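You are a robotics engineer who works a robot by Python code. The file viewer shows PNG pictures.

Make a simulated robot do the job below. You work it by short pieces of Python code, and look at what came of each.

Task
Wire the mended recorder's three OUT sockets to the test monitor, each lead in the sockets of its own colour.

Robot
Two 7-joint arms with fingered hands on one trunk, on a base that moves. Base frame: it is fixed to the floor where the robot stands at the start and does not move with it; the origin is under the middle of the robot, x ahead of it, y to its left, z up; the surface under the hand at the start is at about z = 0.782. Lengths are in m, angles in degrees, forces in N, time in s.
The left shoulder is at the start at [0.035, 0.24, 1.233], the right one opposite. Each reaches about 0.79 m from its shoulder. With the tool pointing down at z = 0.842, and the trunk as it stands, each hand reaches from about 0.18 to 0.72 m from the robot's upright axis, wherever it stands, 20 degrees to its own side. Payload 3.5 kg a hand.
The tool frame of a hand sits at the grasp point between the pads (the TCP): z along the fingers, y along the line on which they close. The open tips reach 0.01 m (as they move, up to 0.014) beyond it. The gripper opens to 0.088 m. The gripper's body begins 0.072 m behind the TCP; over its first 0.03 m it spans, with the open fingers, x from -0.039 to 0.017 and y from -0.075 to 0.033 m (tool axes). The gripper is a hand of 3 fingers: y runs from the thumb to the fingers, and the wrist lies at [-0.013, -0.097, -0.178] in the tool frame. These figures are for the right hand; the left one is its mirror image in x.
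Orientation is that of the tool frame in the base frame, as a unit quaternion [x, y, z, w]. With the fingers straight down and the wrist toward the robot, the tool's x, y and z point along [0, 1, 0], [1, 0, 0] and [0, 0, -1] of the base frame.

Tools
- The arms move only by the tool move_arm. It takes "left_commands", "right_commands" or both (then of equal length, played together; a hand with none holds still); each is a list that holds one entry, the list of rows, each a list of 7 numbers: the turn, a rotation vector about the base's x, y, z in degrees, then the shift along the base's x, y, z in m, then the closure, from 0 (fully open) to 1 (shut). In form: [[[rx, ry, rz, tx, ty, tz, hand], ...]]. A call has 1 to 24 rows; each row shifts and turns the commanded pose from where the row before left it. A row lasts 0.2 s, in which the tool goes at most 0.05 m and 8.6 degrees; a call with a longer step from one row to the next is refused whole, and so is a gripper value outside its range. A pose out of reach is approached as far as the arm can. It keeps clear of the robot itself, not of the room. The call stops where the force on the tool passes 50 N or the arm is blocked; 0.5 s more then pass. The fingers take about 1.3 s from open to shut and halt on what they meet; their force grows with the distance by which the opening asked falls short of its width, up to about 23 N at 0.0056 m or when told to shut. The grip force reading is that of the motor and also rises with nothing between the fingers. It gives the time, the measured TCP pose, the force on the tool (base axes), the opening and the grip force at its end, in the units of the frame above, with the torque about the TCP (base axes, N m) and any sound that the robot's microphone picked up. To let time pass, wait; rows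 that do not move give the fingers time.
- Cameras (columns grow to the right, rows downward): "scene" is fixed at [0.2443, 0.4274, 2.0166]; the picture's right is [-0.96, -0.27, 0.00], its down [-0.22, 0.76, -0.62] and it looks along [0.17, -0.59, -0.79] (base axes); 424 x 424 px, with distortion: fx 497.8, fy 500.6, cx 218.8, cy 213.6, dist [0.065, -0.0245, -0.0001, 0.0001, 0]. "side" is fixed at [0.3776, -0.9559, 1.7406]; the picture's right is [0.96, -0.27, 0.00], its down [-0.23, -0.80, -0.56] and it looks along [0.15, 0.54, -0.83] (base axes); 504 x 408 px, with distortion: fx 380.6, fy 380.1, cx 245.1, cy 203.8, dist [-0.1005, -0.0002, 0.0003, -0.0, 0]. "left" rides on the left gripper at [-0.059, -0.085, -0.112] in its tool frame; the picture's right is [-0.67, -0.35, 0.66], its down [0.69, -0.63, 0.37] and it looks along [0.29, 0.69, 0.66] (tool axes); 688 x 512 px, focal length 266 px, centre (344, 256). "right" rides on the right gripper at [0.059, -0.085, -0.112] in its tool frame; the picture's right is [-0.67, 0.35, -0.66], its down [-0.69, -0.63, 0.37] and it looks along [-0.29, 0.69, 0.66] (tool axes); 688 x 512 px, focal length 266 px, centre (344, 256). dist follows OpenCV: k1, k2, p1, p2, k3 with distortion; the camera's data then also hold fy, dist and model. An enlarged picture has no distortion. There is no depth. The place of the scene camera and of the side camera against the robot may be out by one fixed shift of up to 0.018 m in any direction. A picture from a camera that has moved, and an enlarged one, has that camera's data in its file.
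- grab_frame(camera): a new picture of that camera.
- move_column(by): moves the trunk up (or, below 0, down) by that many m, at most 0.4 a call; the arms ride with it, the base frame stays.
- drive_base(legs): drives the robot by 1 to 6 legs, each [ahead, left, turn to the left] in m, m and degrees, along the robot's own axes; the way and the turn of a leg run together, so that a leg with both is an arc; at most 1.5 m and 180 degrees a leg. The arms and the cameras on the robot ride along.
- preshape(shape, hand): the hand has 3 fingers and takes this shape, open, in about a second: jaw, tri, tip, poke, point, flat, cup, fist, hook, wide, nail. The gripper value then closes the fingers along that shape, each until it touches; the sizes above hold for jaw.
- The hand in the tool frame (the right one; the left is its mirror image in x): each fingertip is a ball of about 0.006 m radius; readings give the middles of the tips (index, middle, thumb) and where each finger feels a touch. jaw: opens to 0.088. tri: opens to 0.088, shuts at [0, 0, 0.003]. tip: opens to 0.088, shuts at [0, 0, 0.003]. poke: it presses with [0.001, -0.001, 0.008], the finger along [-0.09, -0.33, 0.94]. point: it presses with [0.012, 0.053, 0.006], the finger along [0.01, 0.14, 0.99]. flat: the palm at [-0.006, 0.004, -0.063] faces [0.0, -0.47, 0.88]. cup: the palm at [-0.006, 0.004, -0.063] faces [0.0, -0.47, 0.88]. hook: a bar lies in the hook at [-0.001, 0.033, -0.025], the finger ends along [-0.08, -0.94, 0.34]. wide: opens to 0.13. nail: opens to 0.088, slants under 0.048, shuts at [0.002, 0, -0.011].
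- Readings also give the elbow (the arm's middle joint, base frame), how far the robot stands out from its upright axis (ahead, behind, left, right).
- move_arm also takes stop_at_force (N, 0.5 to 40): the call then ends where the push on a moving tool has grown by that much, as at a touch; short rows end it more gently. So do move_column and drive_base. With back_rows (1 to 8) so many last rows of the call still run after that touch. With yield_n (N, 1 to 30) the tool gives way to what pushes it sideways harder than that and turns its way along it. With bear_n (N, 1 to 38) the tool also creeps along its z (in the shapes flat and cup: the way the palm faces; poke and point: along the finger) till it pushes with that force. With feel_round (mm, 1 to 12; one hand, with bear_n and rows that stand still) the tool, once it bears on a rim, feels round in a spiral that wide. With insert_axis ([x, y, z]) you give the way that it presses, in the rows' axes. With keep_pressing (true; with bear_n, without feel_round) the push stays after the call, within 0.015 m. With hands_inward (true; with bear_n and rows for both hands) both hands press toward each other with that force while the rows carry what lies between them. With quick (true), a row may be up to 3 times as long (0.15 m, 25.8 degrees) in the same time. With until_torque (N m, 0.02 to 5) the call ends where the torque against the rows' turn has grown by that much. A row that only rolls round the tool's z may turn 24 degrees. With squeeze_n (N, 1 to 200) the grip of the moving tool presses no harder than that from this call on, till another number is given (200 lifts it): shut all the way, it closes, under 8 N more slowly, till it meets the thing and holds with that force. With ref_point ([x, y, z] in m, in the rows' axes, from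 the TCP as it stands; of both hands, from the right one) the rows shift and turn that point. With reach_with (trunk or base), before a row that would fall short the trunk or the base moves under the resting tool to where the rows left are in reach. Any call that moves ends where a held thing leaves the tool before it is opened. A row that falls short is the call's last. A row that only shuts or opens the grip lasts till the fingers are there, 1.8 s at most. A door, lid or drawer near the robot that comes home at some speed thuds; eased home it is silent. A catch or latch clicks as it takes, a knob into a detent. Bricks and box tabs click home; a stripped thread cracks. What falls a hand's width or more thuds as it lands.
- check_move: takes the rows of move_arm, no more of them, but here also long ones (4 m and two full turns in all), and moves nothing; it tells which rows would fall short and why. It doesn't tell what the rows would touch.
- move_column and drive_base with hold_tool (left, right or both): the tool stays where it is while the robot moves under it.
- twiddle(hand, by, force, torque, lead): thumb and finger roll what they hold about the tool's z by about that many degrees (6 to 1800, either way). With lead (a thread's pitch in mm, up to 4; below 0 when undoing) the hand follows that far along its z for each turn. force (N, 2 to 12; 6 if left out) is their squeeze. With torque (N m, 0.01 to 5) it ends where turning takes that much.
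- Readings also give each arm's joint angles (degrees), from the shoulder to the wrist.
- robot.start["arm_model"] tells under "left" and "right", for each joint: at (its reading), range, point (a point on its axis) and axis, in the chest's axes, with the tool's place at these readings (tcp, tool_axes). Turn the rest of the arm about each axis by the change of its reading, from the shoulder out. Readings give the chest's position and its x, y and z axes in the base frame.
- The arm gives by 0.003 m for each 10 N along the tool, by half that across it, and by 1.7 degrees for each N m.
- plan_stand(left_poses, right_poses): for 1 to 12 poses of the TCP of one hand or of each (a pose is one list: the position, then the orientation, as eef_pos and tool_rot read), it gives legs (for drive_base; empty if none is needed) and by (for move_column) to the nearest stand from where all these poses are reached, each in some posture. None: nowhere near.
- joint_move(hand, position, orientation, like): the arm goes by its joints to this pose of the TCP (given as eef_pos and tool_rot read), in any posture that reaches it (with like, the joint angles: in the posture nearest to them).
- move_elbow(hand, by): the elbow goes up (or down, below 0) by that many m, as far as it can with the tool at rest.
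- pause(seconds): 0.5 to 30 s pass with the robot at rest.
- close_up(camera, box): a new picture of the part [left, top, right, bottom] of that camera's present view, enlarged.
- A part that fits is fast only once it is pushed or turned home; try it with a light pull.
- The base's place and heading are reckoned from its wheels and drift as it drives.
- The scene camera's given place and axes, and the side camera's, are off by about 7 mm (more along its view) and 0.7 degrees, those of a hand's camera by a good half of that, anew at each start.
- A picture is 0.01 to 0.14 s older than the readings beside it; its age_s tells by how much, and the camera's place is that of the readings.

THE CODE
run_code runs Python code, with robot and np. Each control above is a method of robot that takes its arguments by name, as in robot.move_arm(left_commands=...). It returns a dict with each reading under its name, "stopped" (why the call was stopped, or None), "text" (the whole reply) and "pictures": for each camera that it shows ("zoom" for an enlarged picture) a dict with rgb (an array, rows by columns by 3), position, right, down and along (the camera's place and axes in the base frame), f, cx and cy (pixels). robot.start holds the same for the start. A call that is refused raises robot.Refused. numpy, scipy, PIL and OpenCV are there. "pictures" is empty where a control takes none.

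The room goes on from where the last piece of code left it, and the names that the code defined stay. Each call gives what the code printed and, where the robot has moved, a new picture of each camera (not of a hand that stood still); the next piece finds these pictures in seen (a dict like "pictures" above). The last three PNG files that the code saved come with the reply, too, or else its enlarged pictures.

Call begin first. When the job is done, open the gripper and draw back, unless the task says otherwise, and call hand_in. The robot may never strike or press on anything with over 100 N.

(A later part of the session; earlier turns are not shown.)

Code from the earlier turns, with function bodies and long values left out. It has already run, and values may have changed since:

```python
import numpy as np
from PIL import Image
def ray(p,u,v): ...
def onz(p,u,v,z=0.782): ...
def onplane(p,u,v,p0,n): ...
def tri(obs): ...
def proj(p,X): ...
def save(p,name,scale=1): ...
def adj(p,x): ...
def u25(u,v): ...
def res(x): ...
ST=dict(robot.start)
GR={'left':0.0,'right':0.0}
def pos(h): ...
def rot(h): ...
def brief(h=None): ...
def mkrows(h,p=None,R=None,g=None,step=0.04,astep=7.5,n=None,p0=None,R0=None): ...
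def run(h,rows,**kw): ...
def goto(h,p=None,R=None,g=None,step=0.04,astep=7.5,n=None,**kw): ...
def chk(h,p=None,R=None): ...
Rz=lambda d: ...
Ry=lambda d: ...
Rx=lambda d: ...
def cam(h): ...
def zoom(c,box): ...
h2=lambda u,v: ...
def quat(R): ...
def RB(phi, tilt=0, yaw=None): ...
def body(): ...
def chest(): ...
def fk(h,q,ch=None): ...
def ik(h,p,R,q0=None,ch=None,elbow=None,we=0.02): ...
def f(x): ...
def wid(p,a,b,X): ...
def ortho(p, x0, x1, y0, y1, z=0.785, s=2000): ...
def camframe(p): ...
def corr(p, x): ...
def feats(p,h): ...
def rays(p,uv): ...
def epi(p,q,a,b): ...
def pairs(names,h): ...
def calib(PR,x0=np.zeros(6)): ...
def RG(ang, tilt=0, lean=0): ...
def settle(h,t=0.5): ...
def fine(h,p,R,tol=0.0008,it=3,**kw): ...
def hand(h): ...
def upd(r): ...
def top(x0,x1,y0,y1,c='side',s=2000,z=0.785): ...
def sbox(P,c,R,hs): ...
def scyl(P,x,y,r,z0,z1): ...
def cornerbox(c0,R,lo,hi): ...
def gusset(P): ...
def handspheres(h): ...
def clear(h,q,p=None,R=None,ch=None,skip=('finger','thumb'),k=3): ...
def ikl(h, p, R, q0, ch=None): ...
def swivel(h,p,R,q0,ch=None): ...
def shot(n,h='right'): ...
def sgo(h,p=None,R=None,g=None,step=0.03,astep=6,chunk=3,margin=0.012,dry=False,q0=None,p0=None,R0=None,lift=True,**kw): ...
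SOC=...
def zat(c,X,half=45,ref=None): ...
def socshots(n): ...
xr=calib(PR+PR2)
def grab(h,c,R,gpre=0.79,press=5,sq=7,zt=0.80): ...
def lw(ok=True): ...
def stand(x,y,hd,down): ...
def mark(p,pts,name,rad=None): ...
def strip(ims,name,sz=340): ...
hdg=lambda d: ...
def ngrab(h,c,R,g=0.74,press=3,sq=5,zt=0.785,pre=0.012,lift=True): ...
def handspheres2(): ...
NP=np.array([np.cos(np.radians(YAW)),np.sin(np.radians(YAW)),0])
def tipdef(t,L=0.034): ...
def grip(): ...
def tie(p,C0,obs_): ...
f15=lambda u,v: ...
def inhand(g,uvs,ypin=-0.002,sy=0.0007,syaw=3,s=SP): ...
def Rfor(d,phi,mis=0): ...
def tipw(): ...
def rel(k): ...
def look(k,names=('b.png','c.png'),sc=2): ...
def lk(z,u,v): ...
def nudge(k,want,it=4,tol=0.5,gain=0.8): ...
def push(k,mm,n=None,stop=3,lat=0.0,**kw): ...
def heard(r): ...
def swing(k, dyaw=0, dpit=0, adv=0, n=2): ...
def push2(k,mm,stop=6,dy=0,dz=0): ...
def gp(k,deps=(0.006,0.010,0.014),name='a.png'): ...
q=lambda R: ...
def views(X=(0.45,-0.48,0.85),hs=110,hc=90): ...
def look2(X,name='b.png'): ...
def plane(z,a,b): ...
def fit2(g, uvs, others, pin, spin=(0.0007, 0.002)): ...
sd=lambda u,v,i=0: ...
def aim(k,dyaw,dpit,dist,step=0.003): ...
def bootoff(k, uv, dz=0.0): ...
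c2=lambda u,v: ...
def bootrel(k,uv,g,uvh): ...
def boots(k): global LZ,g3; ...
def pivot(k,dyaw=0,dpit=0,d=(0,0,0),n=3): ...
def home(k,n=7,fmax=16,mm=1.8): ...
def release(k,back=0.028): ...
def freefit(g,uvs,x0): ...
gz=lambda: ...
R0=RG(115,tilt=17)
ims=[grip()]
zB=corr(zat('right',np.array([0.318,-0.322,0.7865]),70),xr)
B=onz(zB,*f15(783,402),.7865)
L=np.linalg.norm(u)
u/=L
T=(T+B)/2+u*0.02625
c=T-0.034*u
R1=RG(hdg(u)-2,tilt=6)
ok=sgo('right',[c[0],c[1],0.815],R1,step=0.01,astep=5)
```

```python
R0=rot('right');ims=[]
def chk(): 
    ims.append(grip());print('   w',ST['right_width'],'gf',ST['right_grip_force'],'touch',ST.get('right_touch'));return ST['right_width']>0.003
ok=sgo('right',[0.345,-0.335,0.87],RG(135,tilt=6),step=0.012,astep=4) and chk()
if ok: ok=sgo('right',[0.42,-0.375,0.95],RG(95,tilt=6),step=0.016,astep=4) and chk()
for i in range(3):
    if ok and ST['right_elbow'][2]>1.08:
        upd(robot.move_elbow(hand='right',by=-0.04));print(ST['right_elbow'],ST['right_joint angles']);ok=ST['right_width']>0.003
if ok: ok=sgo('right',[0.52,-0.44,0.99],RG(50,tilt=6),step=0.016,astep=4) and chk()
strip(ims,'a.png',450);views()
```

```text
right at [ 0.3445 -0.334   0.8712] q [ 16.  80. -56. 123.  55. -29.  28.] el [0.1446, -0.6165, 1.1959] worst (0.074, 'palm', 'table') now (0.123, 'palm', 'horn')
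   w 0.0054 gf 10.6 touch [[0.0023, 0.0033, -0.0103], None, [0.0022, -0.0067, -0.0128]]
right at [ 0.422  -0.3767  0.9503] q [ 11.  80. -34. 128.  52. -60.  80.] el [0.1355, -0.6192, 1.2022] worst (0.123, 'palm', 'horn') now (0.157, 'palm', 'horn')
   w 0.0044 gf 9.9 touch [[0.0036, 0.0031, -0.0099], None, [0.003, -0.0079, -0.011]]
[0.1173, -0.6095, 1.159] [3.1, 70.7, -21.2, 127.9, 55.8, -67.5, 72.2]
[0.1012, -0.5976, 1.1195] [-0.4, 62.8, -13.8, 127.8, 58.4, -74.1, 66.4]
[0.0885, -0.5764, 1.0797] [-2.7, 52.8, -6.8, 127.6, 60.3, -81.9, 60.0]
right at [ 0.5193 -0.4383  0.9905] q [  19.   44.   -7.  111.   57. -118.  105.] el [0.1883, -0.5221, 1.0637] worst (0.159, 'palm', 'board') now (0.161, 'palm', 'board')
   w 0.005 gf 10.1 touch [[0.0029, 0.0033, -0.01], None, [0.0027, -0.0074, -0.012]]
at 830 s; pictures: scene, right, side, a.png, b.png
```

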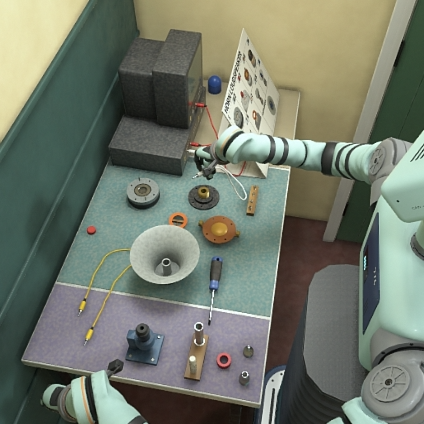

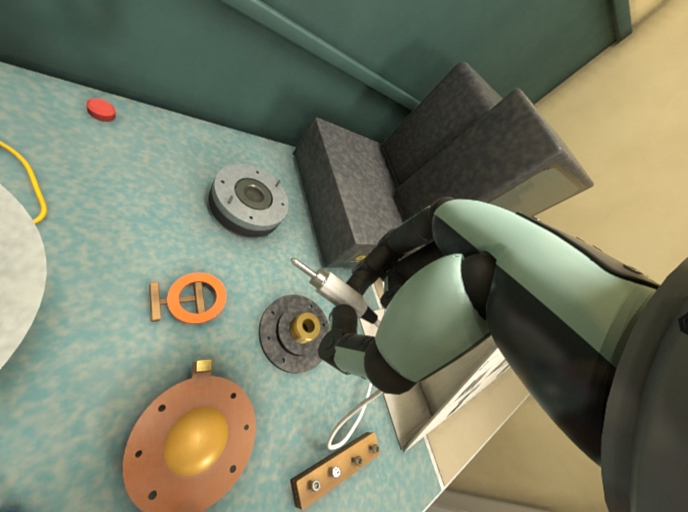

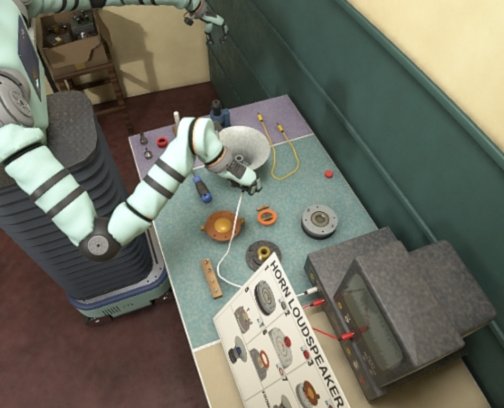

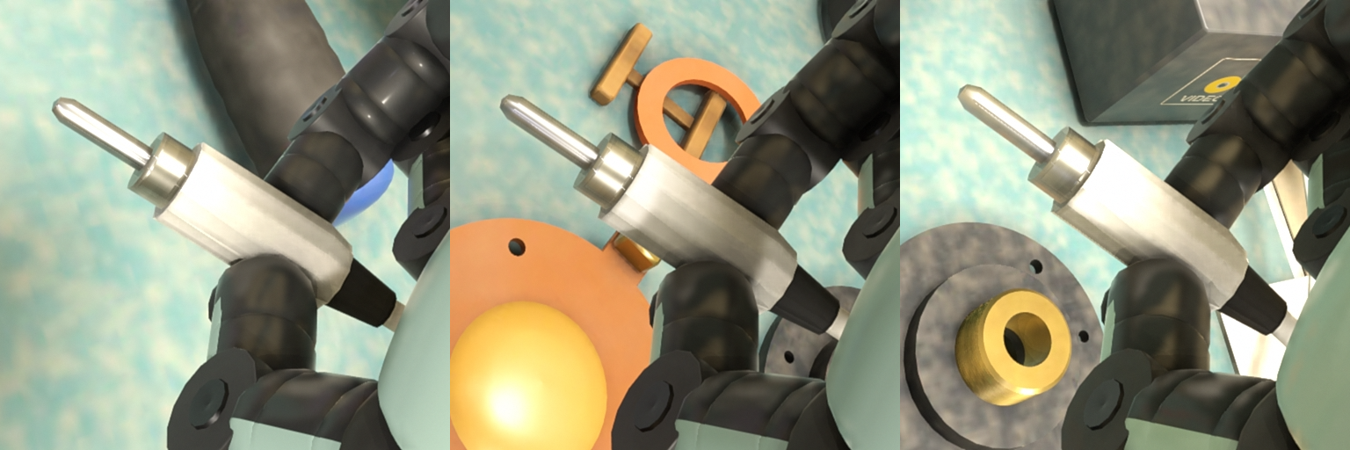

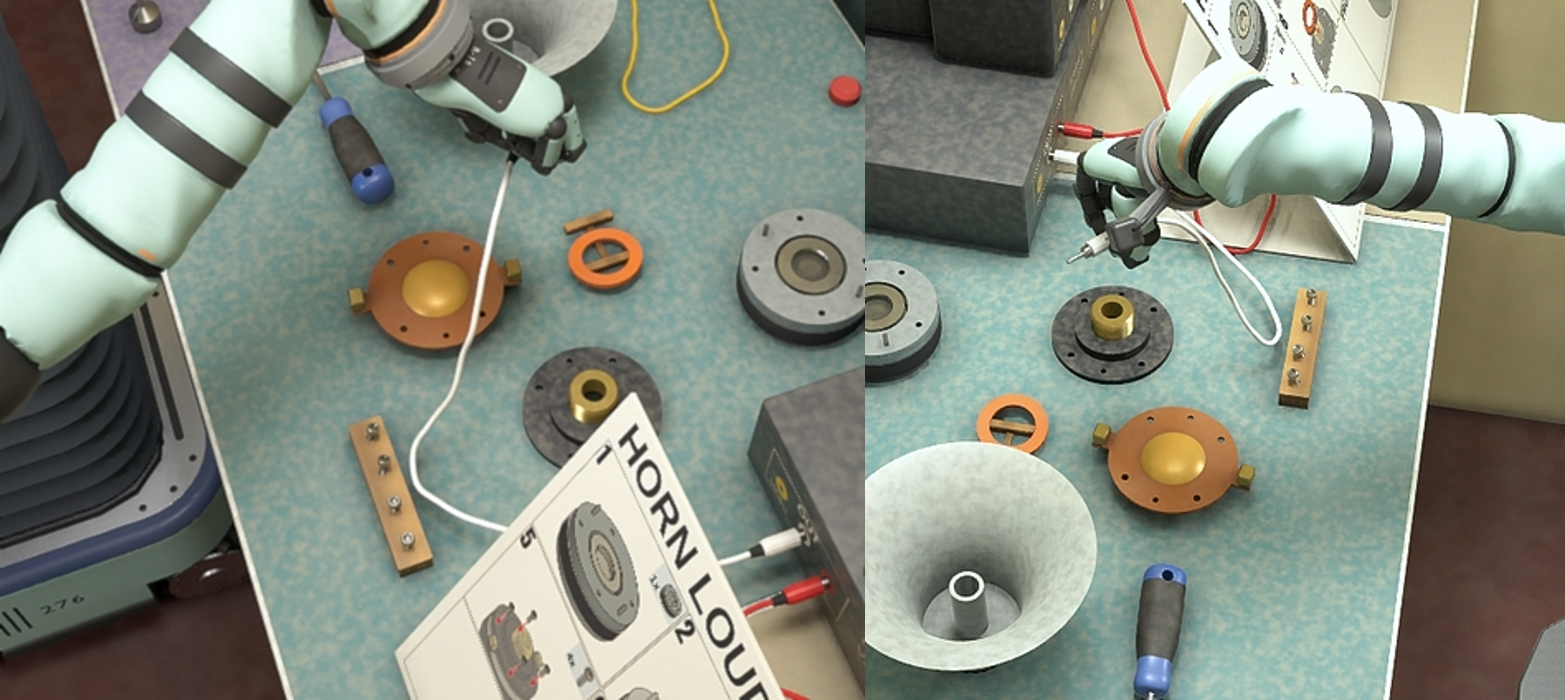

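```python
ims=[]
ok=sgo('right',[0.615,-0.54,0.99],RB(28,7,12),step=0.016,astep=4) and chk()
if ok:
    upd(robot.move_column(by=-0.17,hold_tool='both'));body();print(pos('right'),ST['right_elbow'],ST['right_joint angles']);ok=chk()
strip(ims,'a.png',450);views()
q1=sgo('right',[0.615,-0.64,0.97],RB(42,8),dry=True)
q2=sgo('right',[0.610,-0.72,0.92],RB(42,8),dry=True,q0=q1,p0=[0.615,-0.64,0.97],R0=RB(42,8))
q3=sgo('right',[0.612,-0.785,0.893],RB(42,8),dry=True,q0=q2,p0=[0.610,-0.72,0.92],R0=RB(42,8))
```

```text
right at [ 0.6156 -0.5393  0.9905] q [  37.   36.  -20.   73.   18. -118.  131.] el [0.2707, -0.4617, 1.0819] worst (0.12, 'palm', 'board') now (0.121, 'palm', 'board')
   w 0.0045 gf 10.2 touch [[0.0029, 0.0026, -0.0097], None, [0.0018, -0.0083, -0.0108]]
base [0.0104, -0.1014, 5.4] chest [0.0506, -0.096, 1.0908] tilt 12.2 travel [-0.17, 0.284] out [0.664, 0.245, 0.527, 0.52]
[ 0.6142 -0.5409  0.9923] [0.3336, -0.4646, 0.9222] [49.0, 38.6, 3.2, 99.7, 29.1, -148.2, 118.3]
   w 0.0045 gf 9.9 touch [[0.0027, 0.0023, -0.0106], None, [0.0023, -0.0082, -0.0111]]
dry [ 0.615 -0.64   0.97 ] q [  42.   54.   -7.   88.   21. -130.  124.] ik 0.0 el [ 0.302 -0.529  0.947] worst (0.054, 'palm', 'board')
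dry [ 0.61 -0.72  0.92] q [  37.   62.  -12.   77.   19. -111.  125.] ik 0.0 el [ 0.275 -0.56   0.964] worst (0.04, 'palm', 'board')
dry [ 0.612 -0.785  0.893] q [ 39.  65. -18.  62.  15. -93. 124.] ik 0.0 el [ 0.278 -0.566  0.98 ] worst (0.02, 'fore', 'board')
at 838 s; pictures: scene, right, side, a.png, b.png
```

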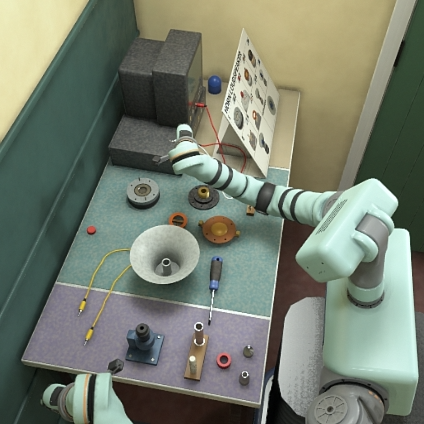

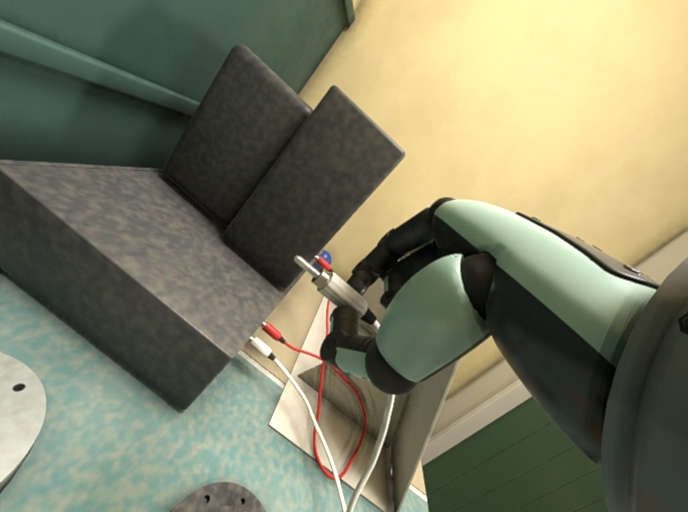

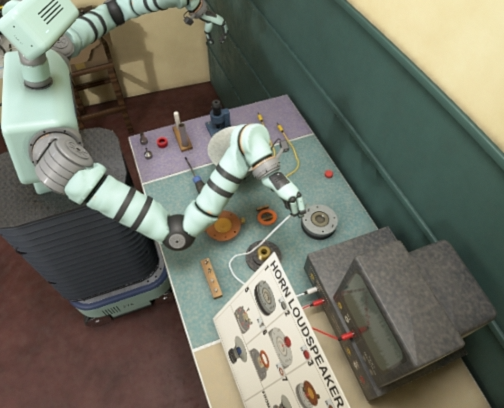

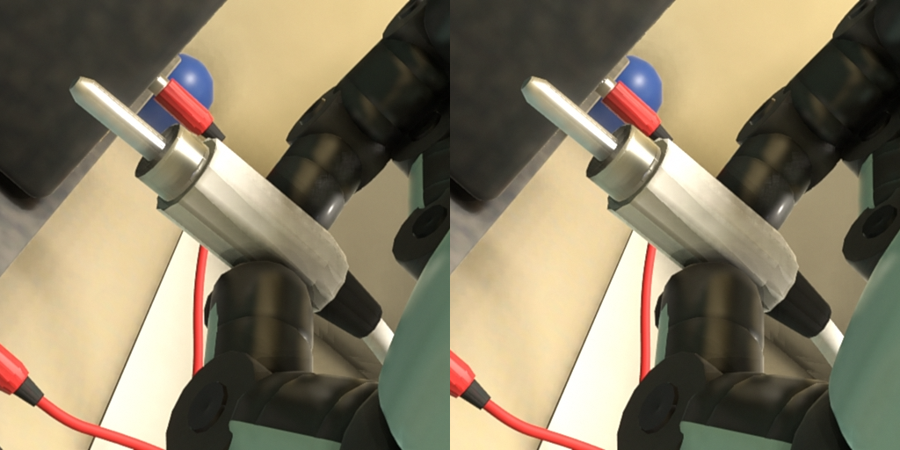

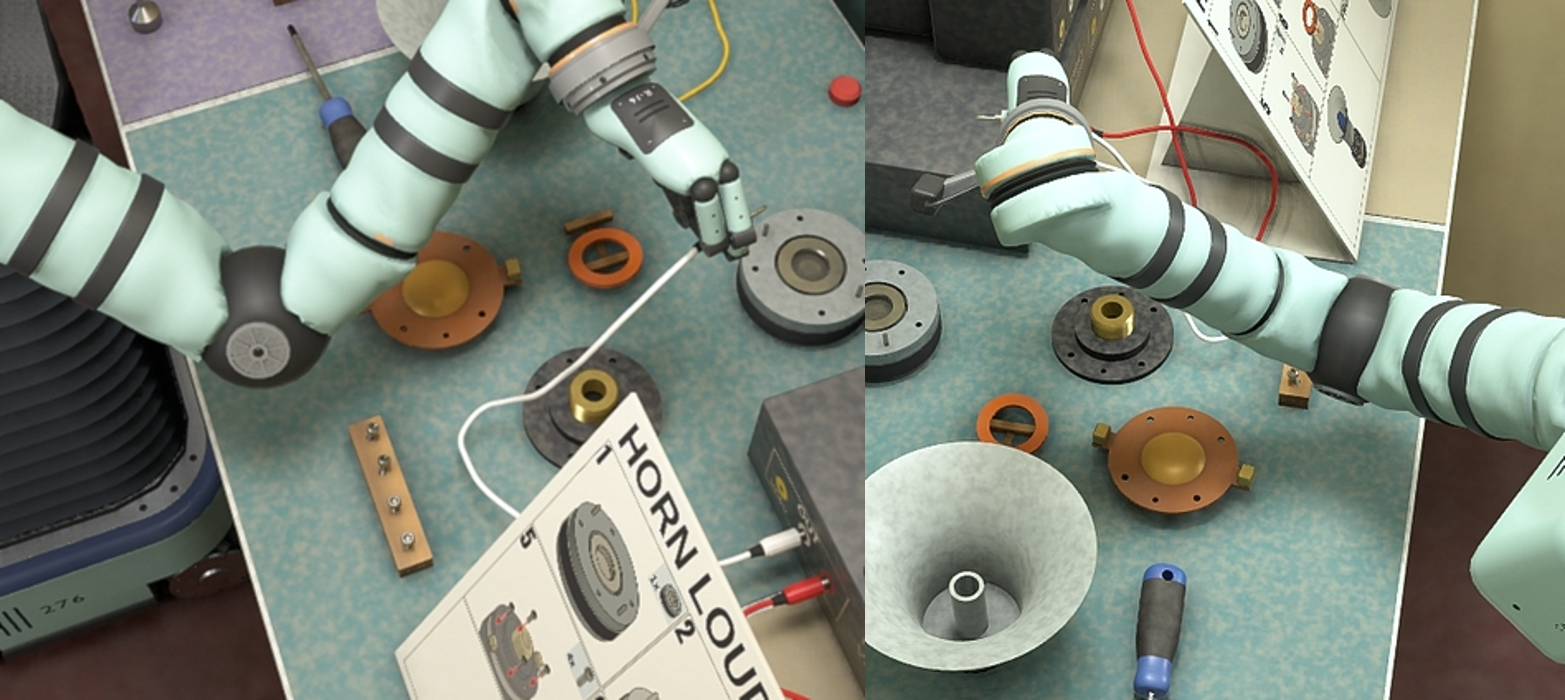

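```python
ims=[]
ok=sgo('right',[0.612,-0.64,0.965],RB(42,6),step=0.016,astep=4,lift=False) and chk()
if ok: ok=sgo('right',[0.606,-0.72,0.925],RB(42,6),step=0.014,lift=False,margin=0.008,stop_at_force=5) and chk()
if ok and ST['right_elbow'][2]>0.94:
    upd(robot.move_elbow(hand='right',by=-0.03));print(ST['right_elbow'],ST['right_joint angles'])
settle('right');views((0.52,-0.62,0.85),90,75)
g1=corr(zoom('right',[275,240,390,326]),xr);Image.fromarray(g1['rgb']).resize((1032,768),Image.BICUBIC).save('a.png')
tipT=np.array([0.039,-0.001,-0.007]);LZ=look2(tipw(),'c.png')
```

```text
right at [ 0.6125 -0.6386  0.9638] q [  42.   52.   -6.   88.   20. -132.  123.] el [0.3047, -0.526, 0.9415] worst (0.055, 'palm', 'board') now (0.057, 'palm', 'board')
   w 0.0045 gf 9.6 touch [[0.0017, 0.0032, -0.0101], None, [0.0024, -0.0084, -0.0105]]
right at [ 0.6073 -0.7222  0.9277] q [  37.   61.   -9.   78.   19. -114.  123.] el [0.2799, -0.5573, 0.9591] worst (0.04, 'palm', 'board') now (0.042, 'palm', 'board')
   w 0.0046 gf 9.9 touch [[0.003, 0.003, -0.0096], None, [0.0024, -0.0073, -0.011]]
[0.2789, -0.5408, 0.939] [36.5, 54.5, -0.4, 78.1, 9.0, -110.3, 114.9]
at 849 s; pictures: scene, right, side, b.png, a.png, c.png
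```

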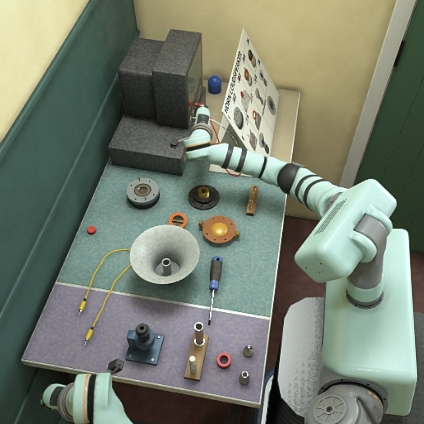

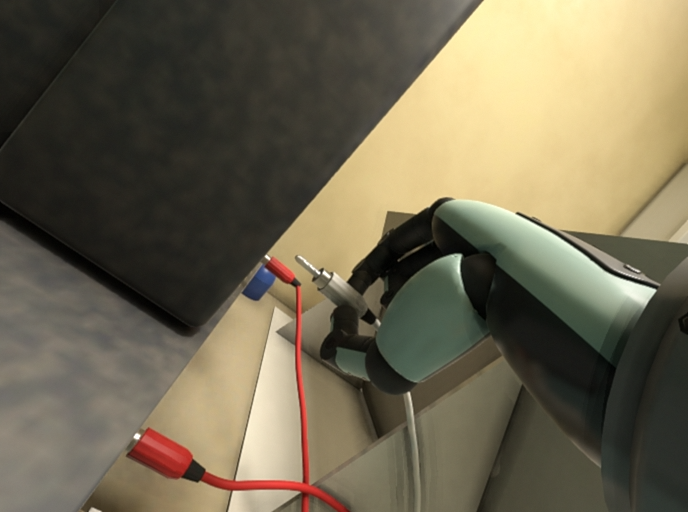

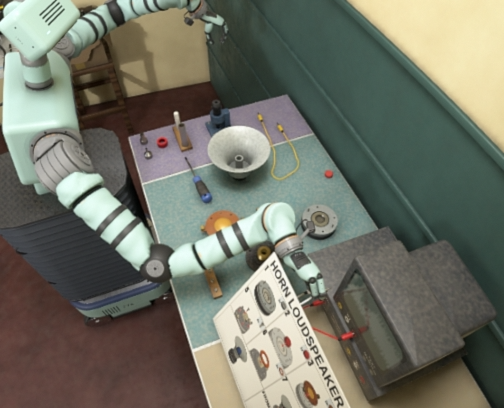

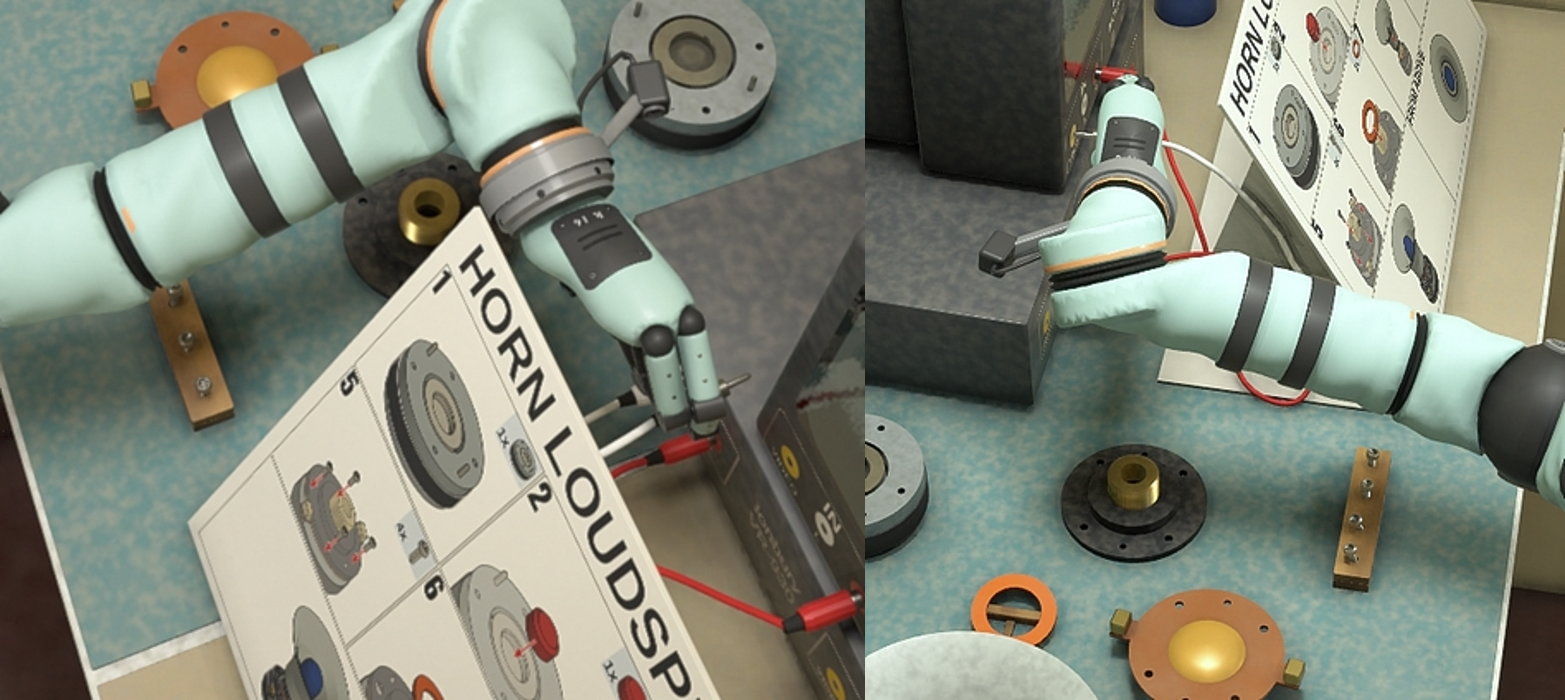

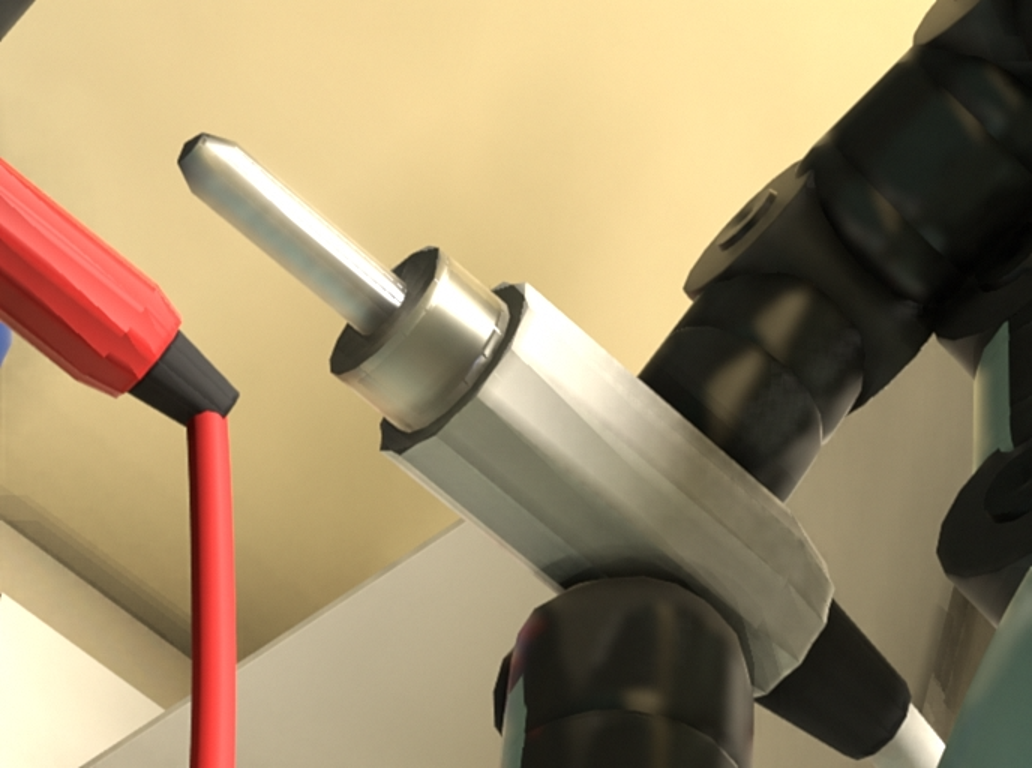

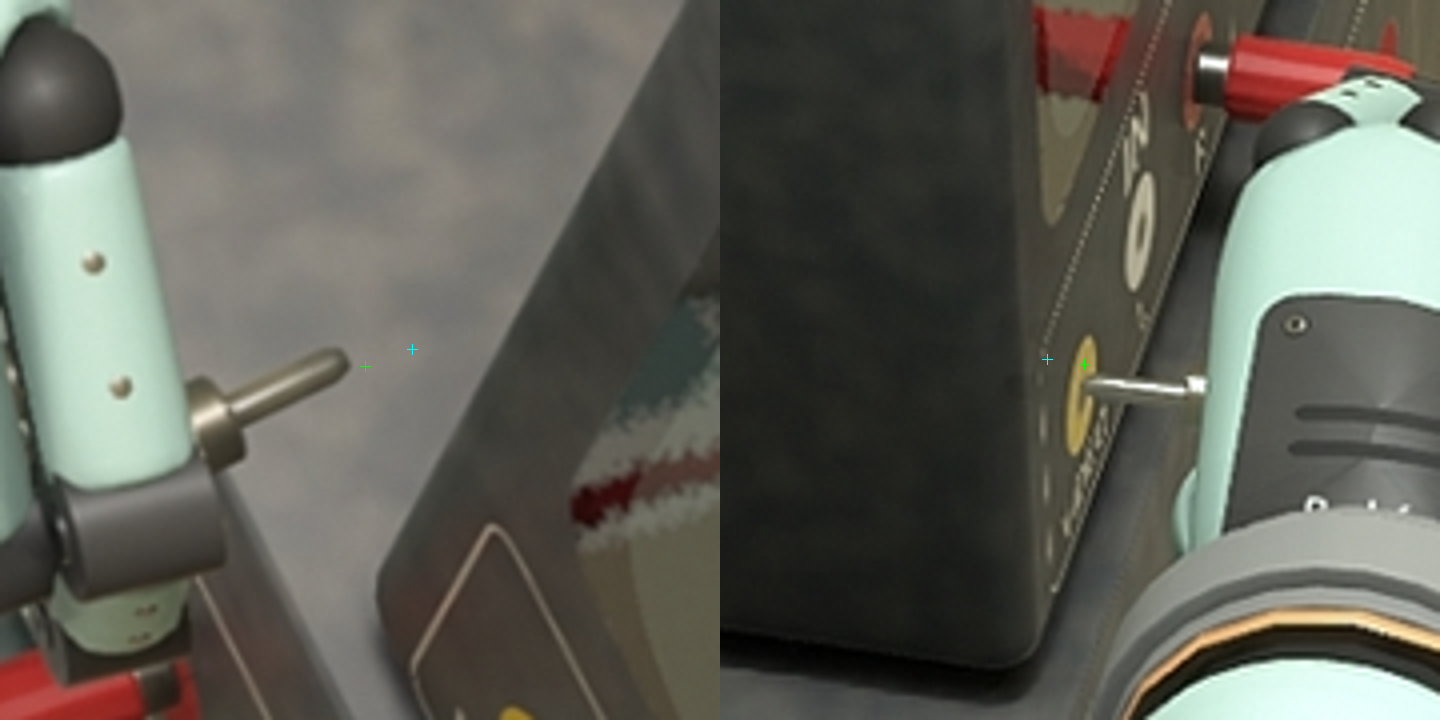

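```python
def lines(obs):
    # obs: (pic,(u,v) tip,(u,v) other point on the axis, weight)
    X,e=tri([(z,*a) for z,a,b,w in obs]);N=np.array([plane(z,a,b)*w for z,a,b,w in obs])
    d=np.linalg.svd(N)[2][-1];d*=np.sign(d@NP)
    R=rot('right');t=R.T@(X-pos('right'));dt=R.T@d
    print('tip',X,e,'tool',t,'world hdg %.1f pitch %.1f'%(hdg(d),np.degrees(np.arcsin(d[2]))),'tool pitch %.1f yaw %.1f'%(np.degrees(np.arctan2(dt[2],dt[0])),np.degrees(np.arcsin(dt[1]))),'res',np.degrees(N@d).round(1))
    return t,dt
s0=lambda u,v:tuple(lk(LZ[0],u,v)[1:]);s1=lambda u,v:tuple(lk(LZ[1],u,v)[1:])
tipT,dT=lines([(LZ[0],s0(349,358),s0(232,416),1),(LZ[1],s1(1087,385),s1(1188,391),0.6),(g1,f15(191,147),f15(888,733),2)])
lines([(LZ[0],s0(349,358),s0(232,416),1),(LZ[1],s1(1087,385),s1(1188,391),1)])
for phi in (38,42):
  for mis in (0,-3):
    Ri=Rfor(dT,phi,mis)
    for dep in (-0.005,0.016):
        p=SOC['mw']+dep*NP-Ri@tipT
        qq,e=ikl('right',p,Ri,np.array(ST['right_joint angles'],float))
        print(phi,mis,dep,p.round(3),qq.round(0),round(e,4),clear('right',qq,p,Ri,skip=(),k=3))
```

```text
tip [ 0.6431 -0.7094  0.9334] [0.0009 0.0005 0.0014] tool [ 0.0376 -0.0035 -0.0071] world hdg 10.1 pitch 1.8 tool pitch 0.4 yaw -3.2 res [ 0.4 -1.2  0.3]
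tip [ 0.6439 -0.7095  0.9334] [0.0002 0.0002] tool [ 0.0383 -0.0034 -0.0069] world hdg 10.3 pitch -0.7 tool pitch 2.1 yaw -5.1 res [ 0. -0.]
38 0 -0.005 [ 0.617 -0.787  0.893] [ 48.  57.  -8.  50.   7. -95. 114.] 0.0 [(0.025, 'palm', 'mon'), (0.028, 'thumb', 'rec'), (0.03, 'fore', 'board')]
38 0 0.016 [ 0.638 -0.785  0.893] [ 55.  55. -13.  39.   4. -90. 114.] 0.0001 [(0.004, 'palm', 'mon'), (0.01, 'thumb', 'rec'), (0.041, 'fore', 'board')]
38 -3 -0.005 [ 0.617 -0.788  0.891] [ 45.  57.  -7.  53.   7. -94. 115.] 0.0 [(0.026, 'fore', 'board'), (0.027, 'thumb', 'rec'), (0.029, 'thumb', 'mon')]
38 -3 0.016 [ 0.638 -0.786  0.891] [ 52.  56. -12.  44.   5. -89. 115.] 0.0 [(0.008, 'thumb', 'mon'), (0.009, 'thumb', 'rec'), (0.035, 'fore', 'board')]
42 0 -0.005 [ 0.617 -0.787  0.893] [ 47.  56. -10.  50.   4. -95. 117.] 0.0 [(0.026, 'palm', 'mon'), (0.027, 'thumb', 'rec'), (0.035, 'fore', 'board')]
42 0 0.016 [ 0.638 -0.786  0.893] [ 55.  55. -14.  39.   1. -90. 117.] 0.0001 [(0.005, 'palm', 'mon'), (0.008, 'thumb', 'rec'), (0.046, 'fore', 'board')]
42 -3 -0.005 [ 0.617 -0.788  0.892] [ 44.  57.  -9.  53.   4. -93. 118.] 0.0 [(0.027, 'thumb', 'rec'), (0.029, 'thumb', 'mon'), (0.03, 'fore', 'board')]
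42 -3 0.016 [ 0.638 -0.787  0.892] [ 52.  56. -13.  43.   1. -89. 118.] 0.0001 [(0.008, 'thumb', 'mon'), (0.008, 'thumb', 'rec'), (0.04, 'fore', 'board')]
at 849 s; pictures: none, as the robot has not moved
```

```python
tipT=np.array([0.0381,-0.0034,-0.0070]);dT=np.array([np.cos(np.radians(4)),-np.sin(np.radians(4)),np.sin(np.radians(1.2))]);dT/=np.linalg.norm(dT)
Ri=Rfor(dT,40,-2)
pre=SOC['mw']-0.007*NP-Ri@tipT
ok=sgo('right',pre+[-0.003,0.012,0.012],Ri,step=0.010,astep=3,lift=False,margin=0.006,stop_at_force=4)
if ok: ok=sgo('right',pre,Ri,step=0.006,lift=False,margin=0.006,stop_at_force=4)
settle('right');nudge('mw',[-5.5,0,0],gain=0.55,it=2,tol=0.8);hand('right')
g2=corr(zoom('right',[275,240,390,326]),xr);Image.fromarray(g2['rgb']).resize((1032,768),Image.BICUBIC).save('a.png')
LZ=look('mw')
```

```text
right at [ 0.6126 -0.7744  0.9018] q [  42.   56.   -3.   61.    6. -100.  117.] el [0.2955, -0.5383, 0.9532] worst (0.035, 'fore', 'board') now (0.035, 'palm', 'mon')
right at [ 0.6136 -0.7875  0.8896] q [ 44.  56.  -5.  55.   5. -96. 117.] el [0.3055, -0.5353, 0.9591] worst (0.029, 'fore', 'board') now (0.03, 'fore', 'board')
    [-6.6009 -0.676  -2.3265]
    [-8.1908 -0.4702 -0.0265]
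right p [ 0.6134 -0.7878  0.8913] w 0.0049 gf 10.3 F [-0.2, 0.66, -0.32] [0.3, -0.2, 0.1] 
   tips [[0.0031, 0.0073, -0.0109], [-0.0069, -0.002, -0.049], [0.0025, -0.0122, -0.0118]] 
   touch [[0.0034, 0.0048, -0.0099], None, [0.0018, -0.0084, -0.0112]]
at 856 s; pictures: scene, right, side, a.png, b.png
```

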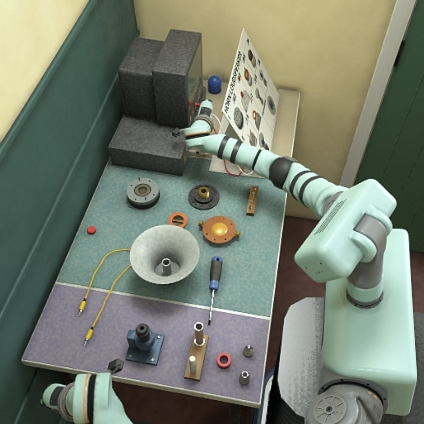

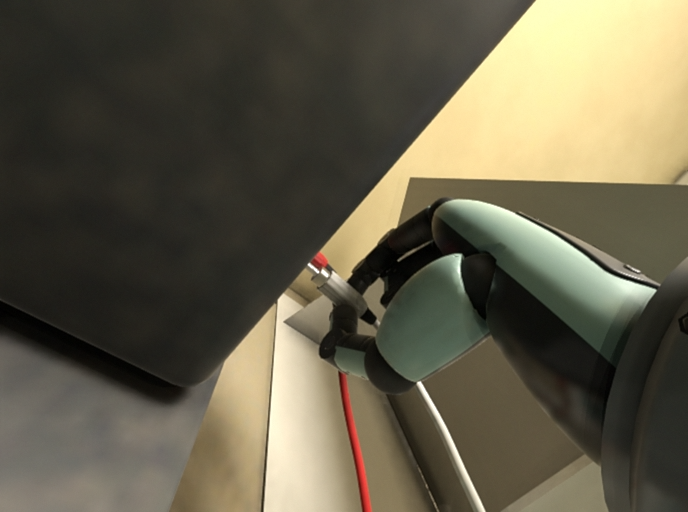

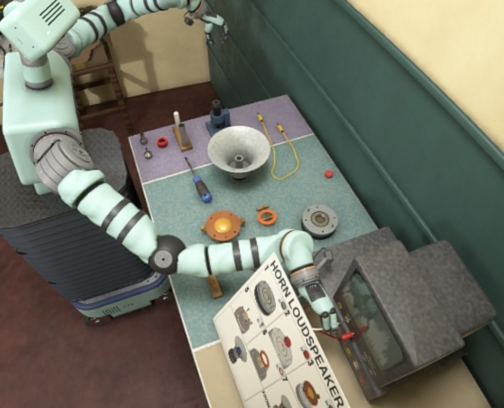

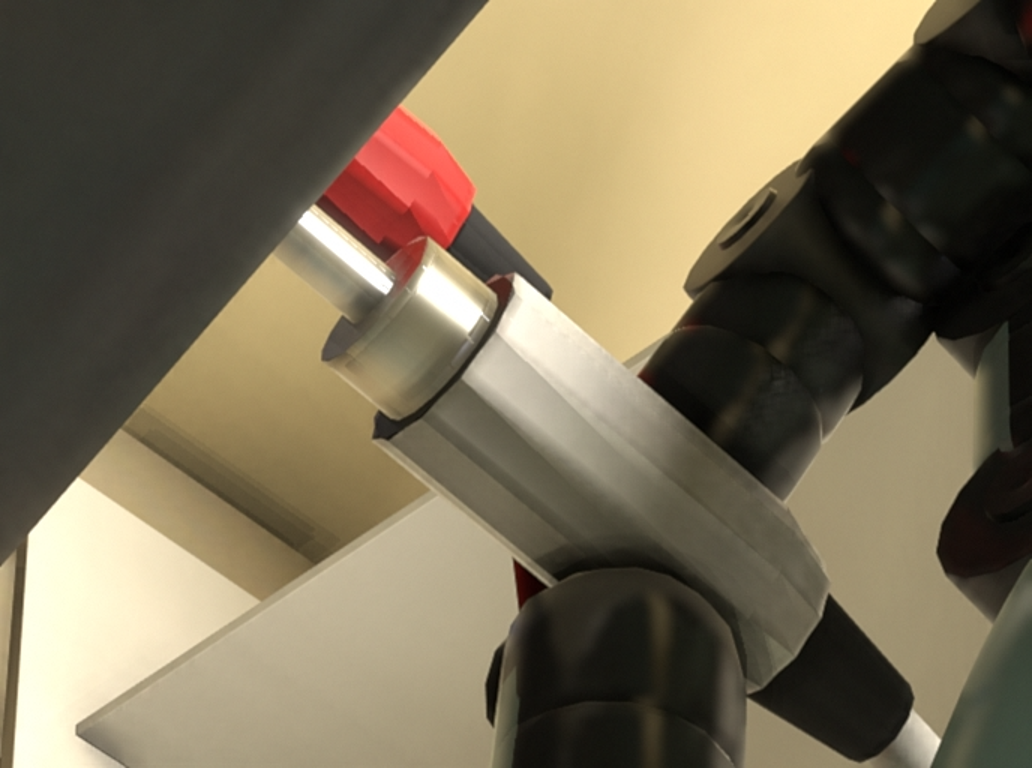

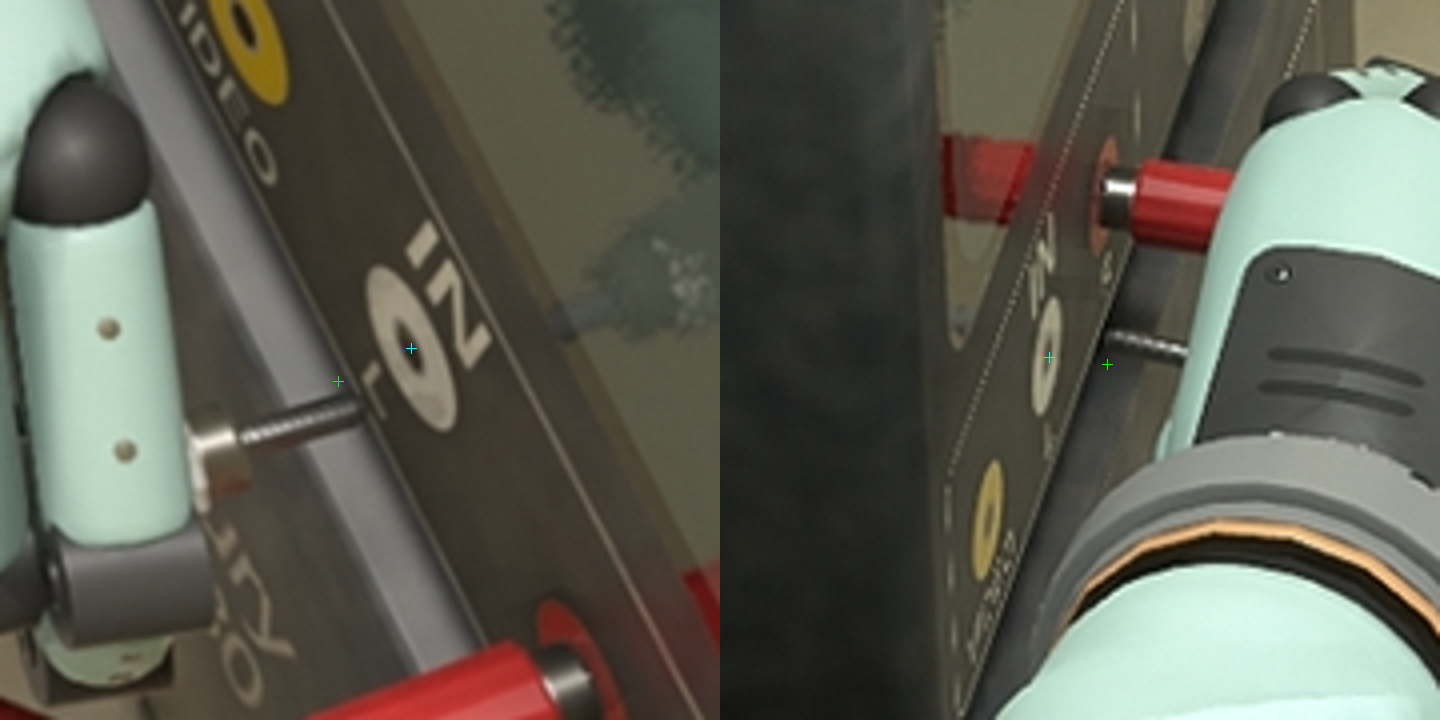

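```python
tipT,dT=lines([(LZ[0],s0(367,404),s0(243,439),1),(LZ[1],s1(1103,337),s1(1187,352),0.6)])
n=plane(g2,f15(372,298),f15(890,735));dw=rot('right')@dT;print('hand-cam plane resid',np.degrees(n@dw))
N=np.array([plane(LZ[0],s0(367,404),s0(243,439)),n]);d=np.cross(*N);d/=np.linalg.norm(d);d*=np.sign(d@NP);print(hdg(d),np.degrees(np.arcsin(d[2])))
print(rel('mw'))
```

```text
tip [ 0.6521 -0.7824  0.8996] [0.0001 0.0001] tool [ 0.0395  0.0002 -0.0062] world hdg -0.4 pitch -1.6 tool pitch 6.7 yaw -2.1 res [ 0. -0.]
hand-cam plane resid 3.2949139720236507
-1.124540563428673 1.6550774939486173
[-7.069  -3.7741  1.7704]
at 856 s; pictures: none, as the robot has not moved
```

```python
aim('mw',3.5,0,4)
nudge('mw',[-3,0,0],gain=0.55,it=2,tol=0.7);hand('right')
LZ=look('mw')
```

```text
right at [ 0.6175 -0.7849  0.8898] q [ 41.  57.  -5.  58.   6. -93. 114.] el [0.2933, -0.5438, 0.959] worst (0.027, 'fore', 'board') now (0.027, 'fore', 'board')
[-3.1426  1.5385 -0.0631]
    [-2.71    0.5076  1.0369]
    [-3.1021 -0.8695 -0.4631]
right p [ 0.6176 -0.7872  0.8891] w 0.0049 gf 9.6 F [-0.17, 0.74, -0.05] [0.2, -0.2, -0.2] 
   tips [[0.0031, 0.0073, -0.0109], [-0.0069, -0.002, -0.049], [0.0025, -0.0122, -0.0118]] 
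   touch [[0.0023, 0.004, -0.0098], None, [0.002, -0.008, -0.0105]]
at 860 s; pictures: scene, right, side, b.png
```

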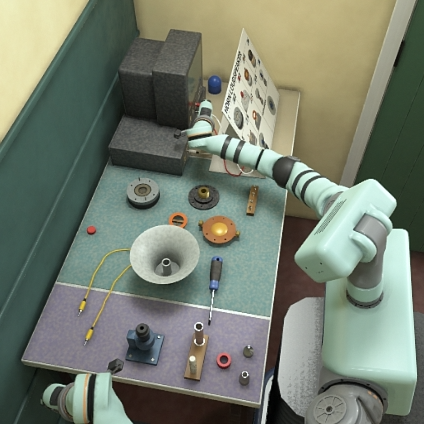

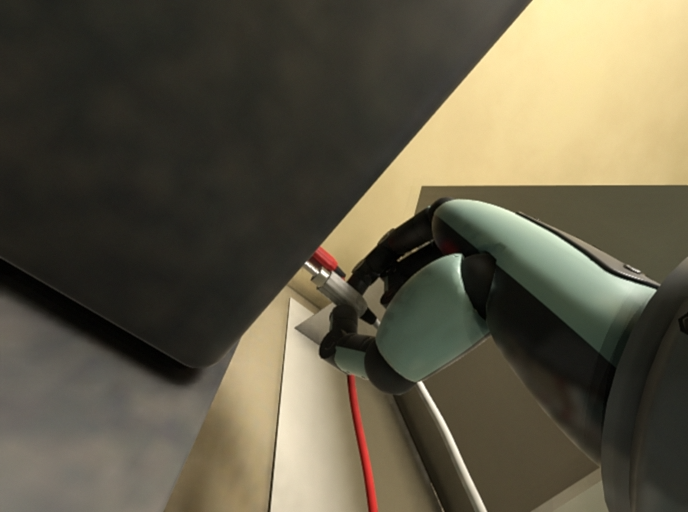

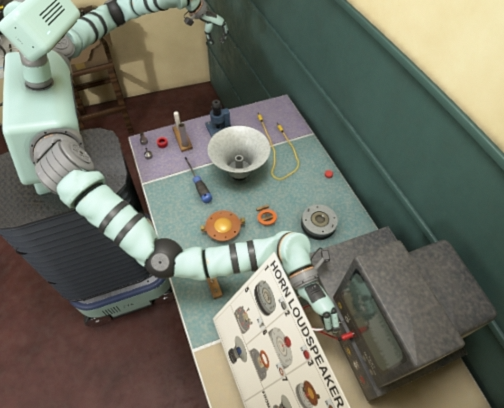

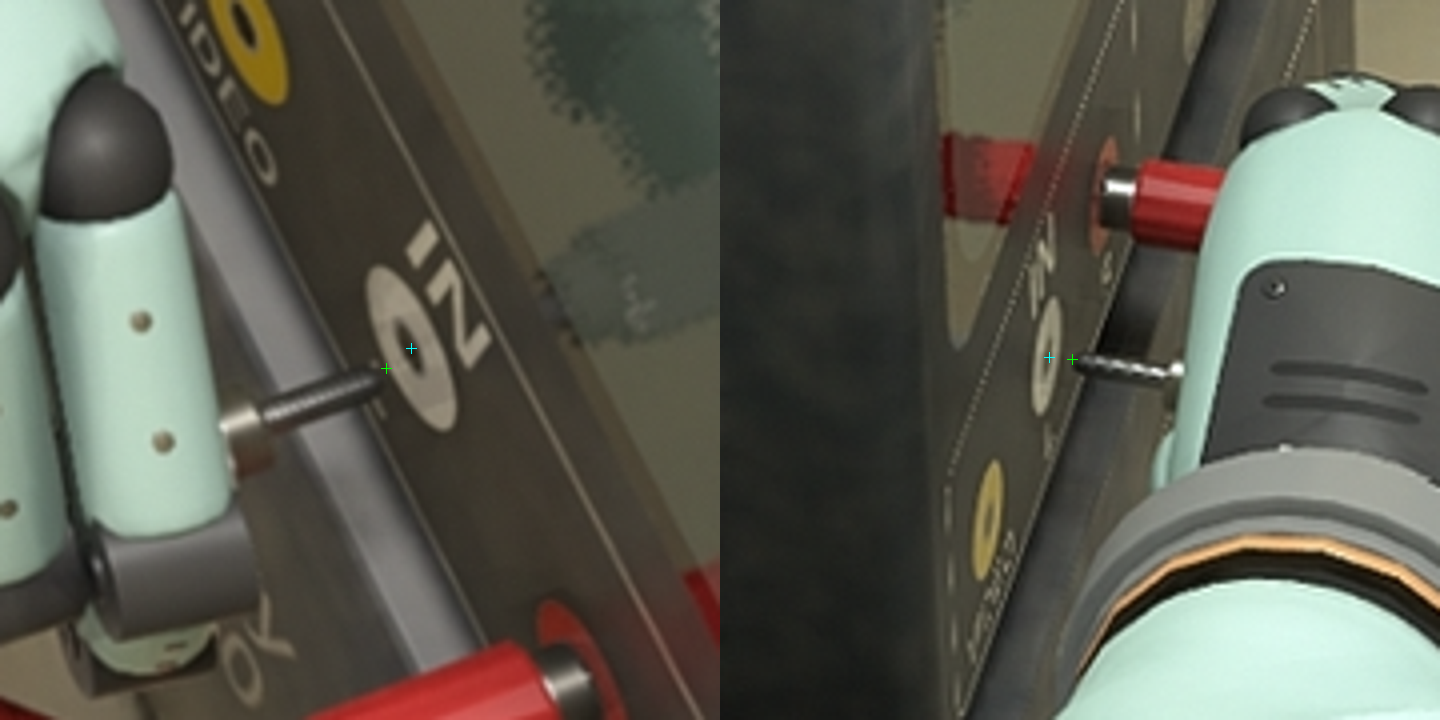

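```python
tipT,dT=lines([(LZ[0],s0(386,374),s0(265,419),1),(LZ[1],s1(1073,360),s1(1168,373),0.6)]);print(rel('mw'))
e=-rel('mw')
r=push2('mw',1.2,stop=3,dy=0.8*e[1],dz=0.8*e[2])
r=push('mw',1.8,stop=2.5,lat=0.5)
r=push('mw',2.0,stop=2.5,lat=0.3)
hand('right');LZ=look('mw')
```

```text
tip [ 0.6558 -0.7797  0.8969] [0. 0.] tool [ 0.0393  0.0002 -0.0056] world hdg 3.7 pitch -0.9 tool pitch 5.9 yaw -1.9 res [0. 0.]
[-3.1829 -1.2995 -0.9011]
rel [-1.7  0.1  1.3] F [-0.4 -0.1 -0.4] M [0.0, 0.03, 0.01] w 0.0049 []
rel [-1.  -0.7 -0.3] F [-0.5  0.6 -0.2] w 0.0052 []
stopped: stopped in row 3 (right hand): the force on the tool changed by as much as was asked; the commanded pose now lies on the row's line, as far along as the tool got
rel [ 0.9 -0.3  0.6] F [-2.4 -0.2 -0.1] w 0.005 []
right p [ 0.6216 -0.7859  0.8906] w 0.005 gf 10.2 F [-2.42, -0.34, -0.1] [-2.0, 0.1, 0.8] 
   tips [[0.0061, 0.0061, -0.0095], [-0.0069, -0.002, -0.049], [0.0023, -0.0108, -0.0128]] 
   touch [[0.005, 0.0033, -0.0108], None, [0.0031, -0.008, -0.0111]]
at 865 s; pictures: scene, right, side, b.png
```

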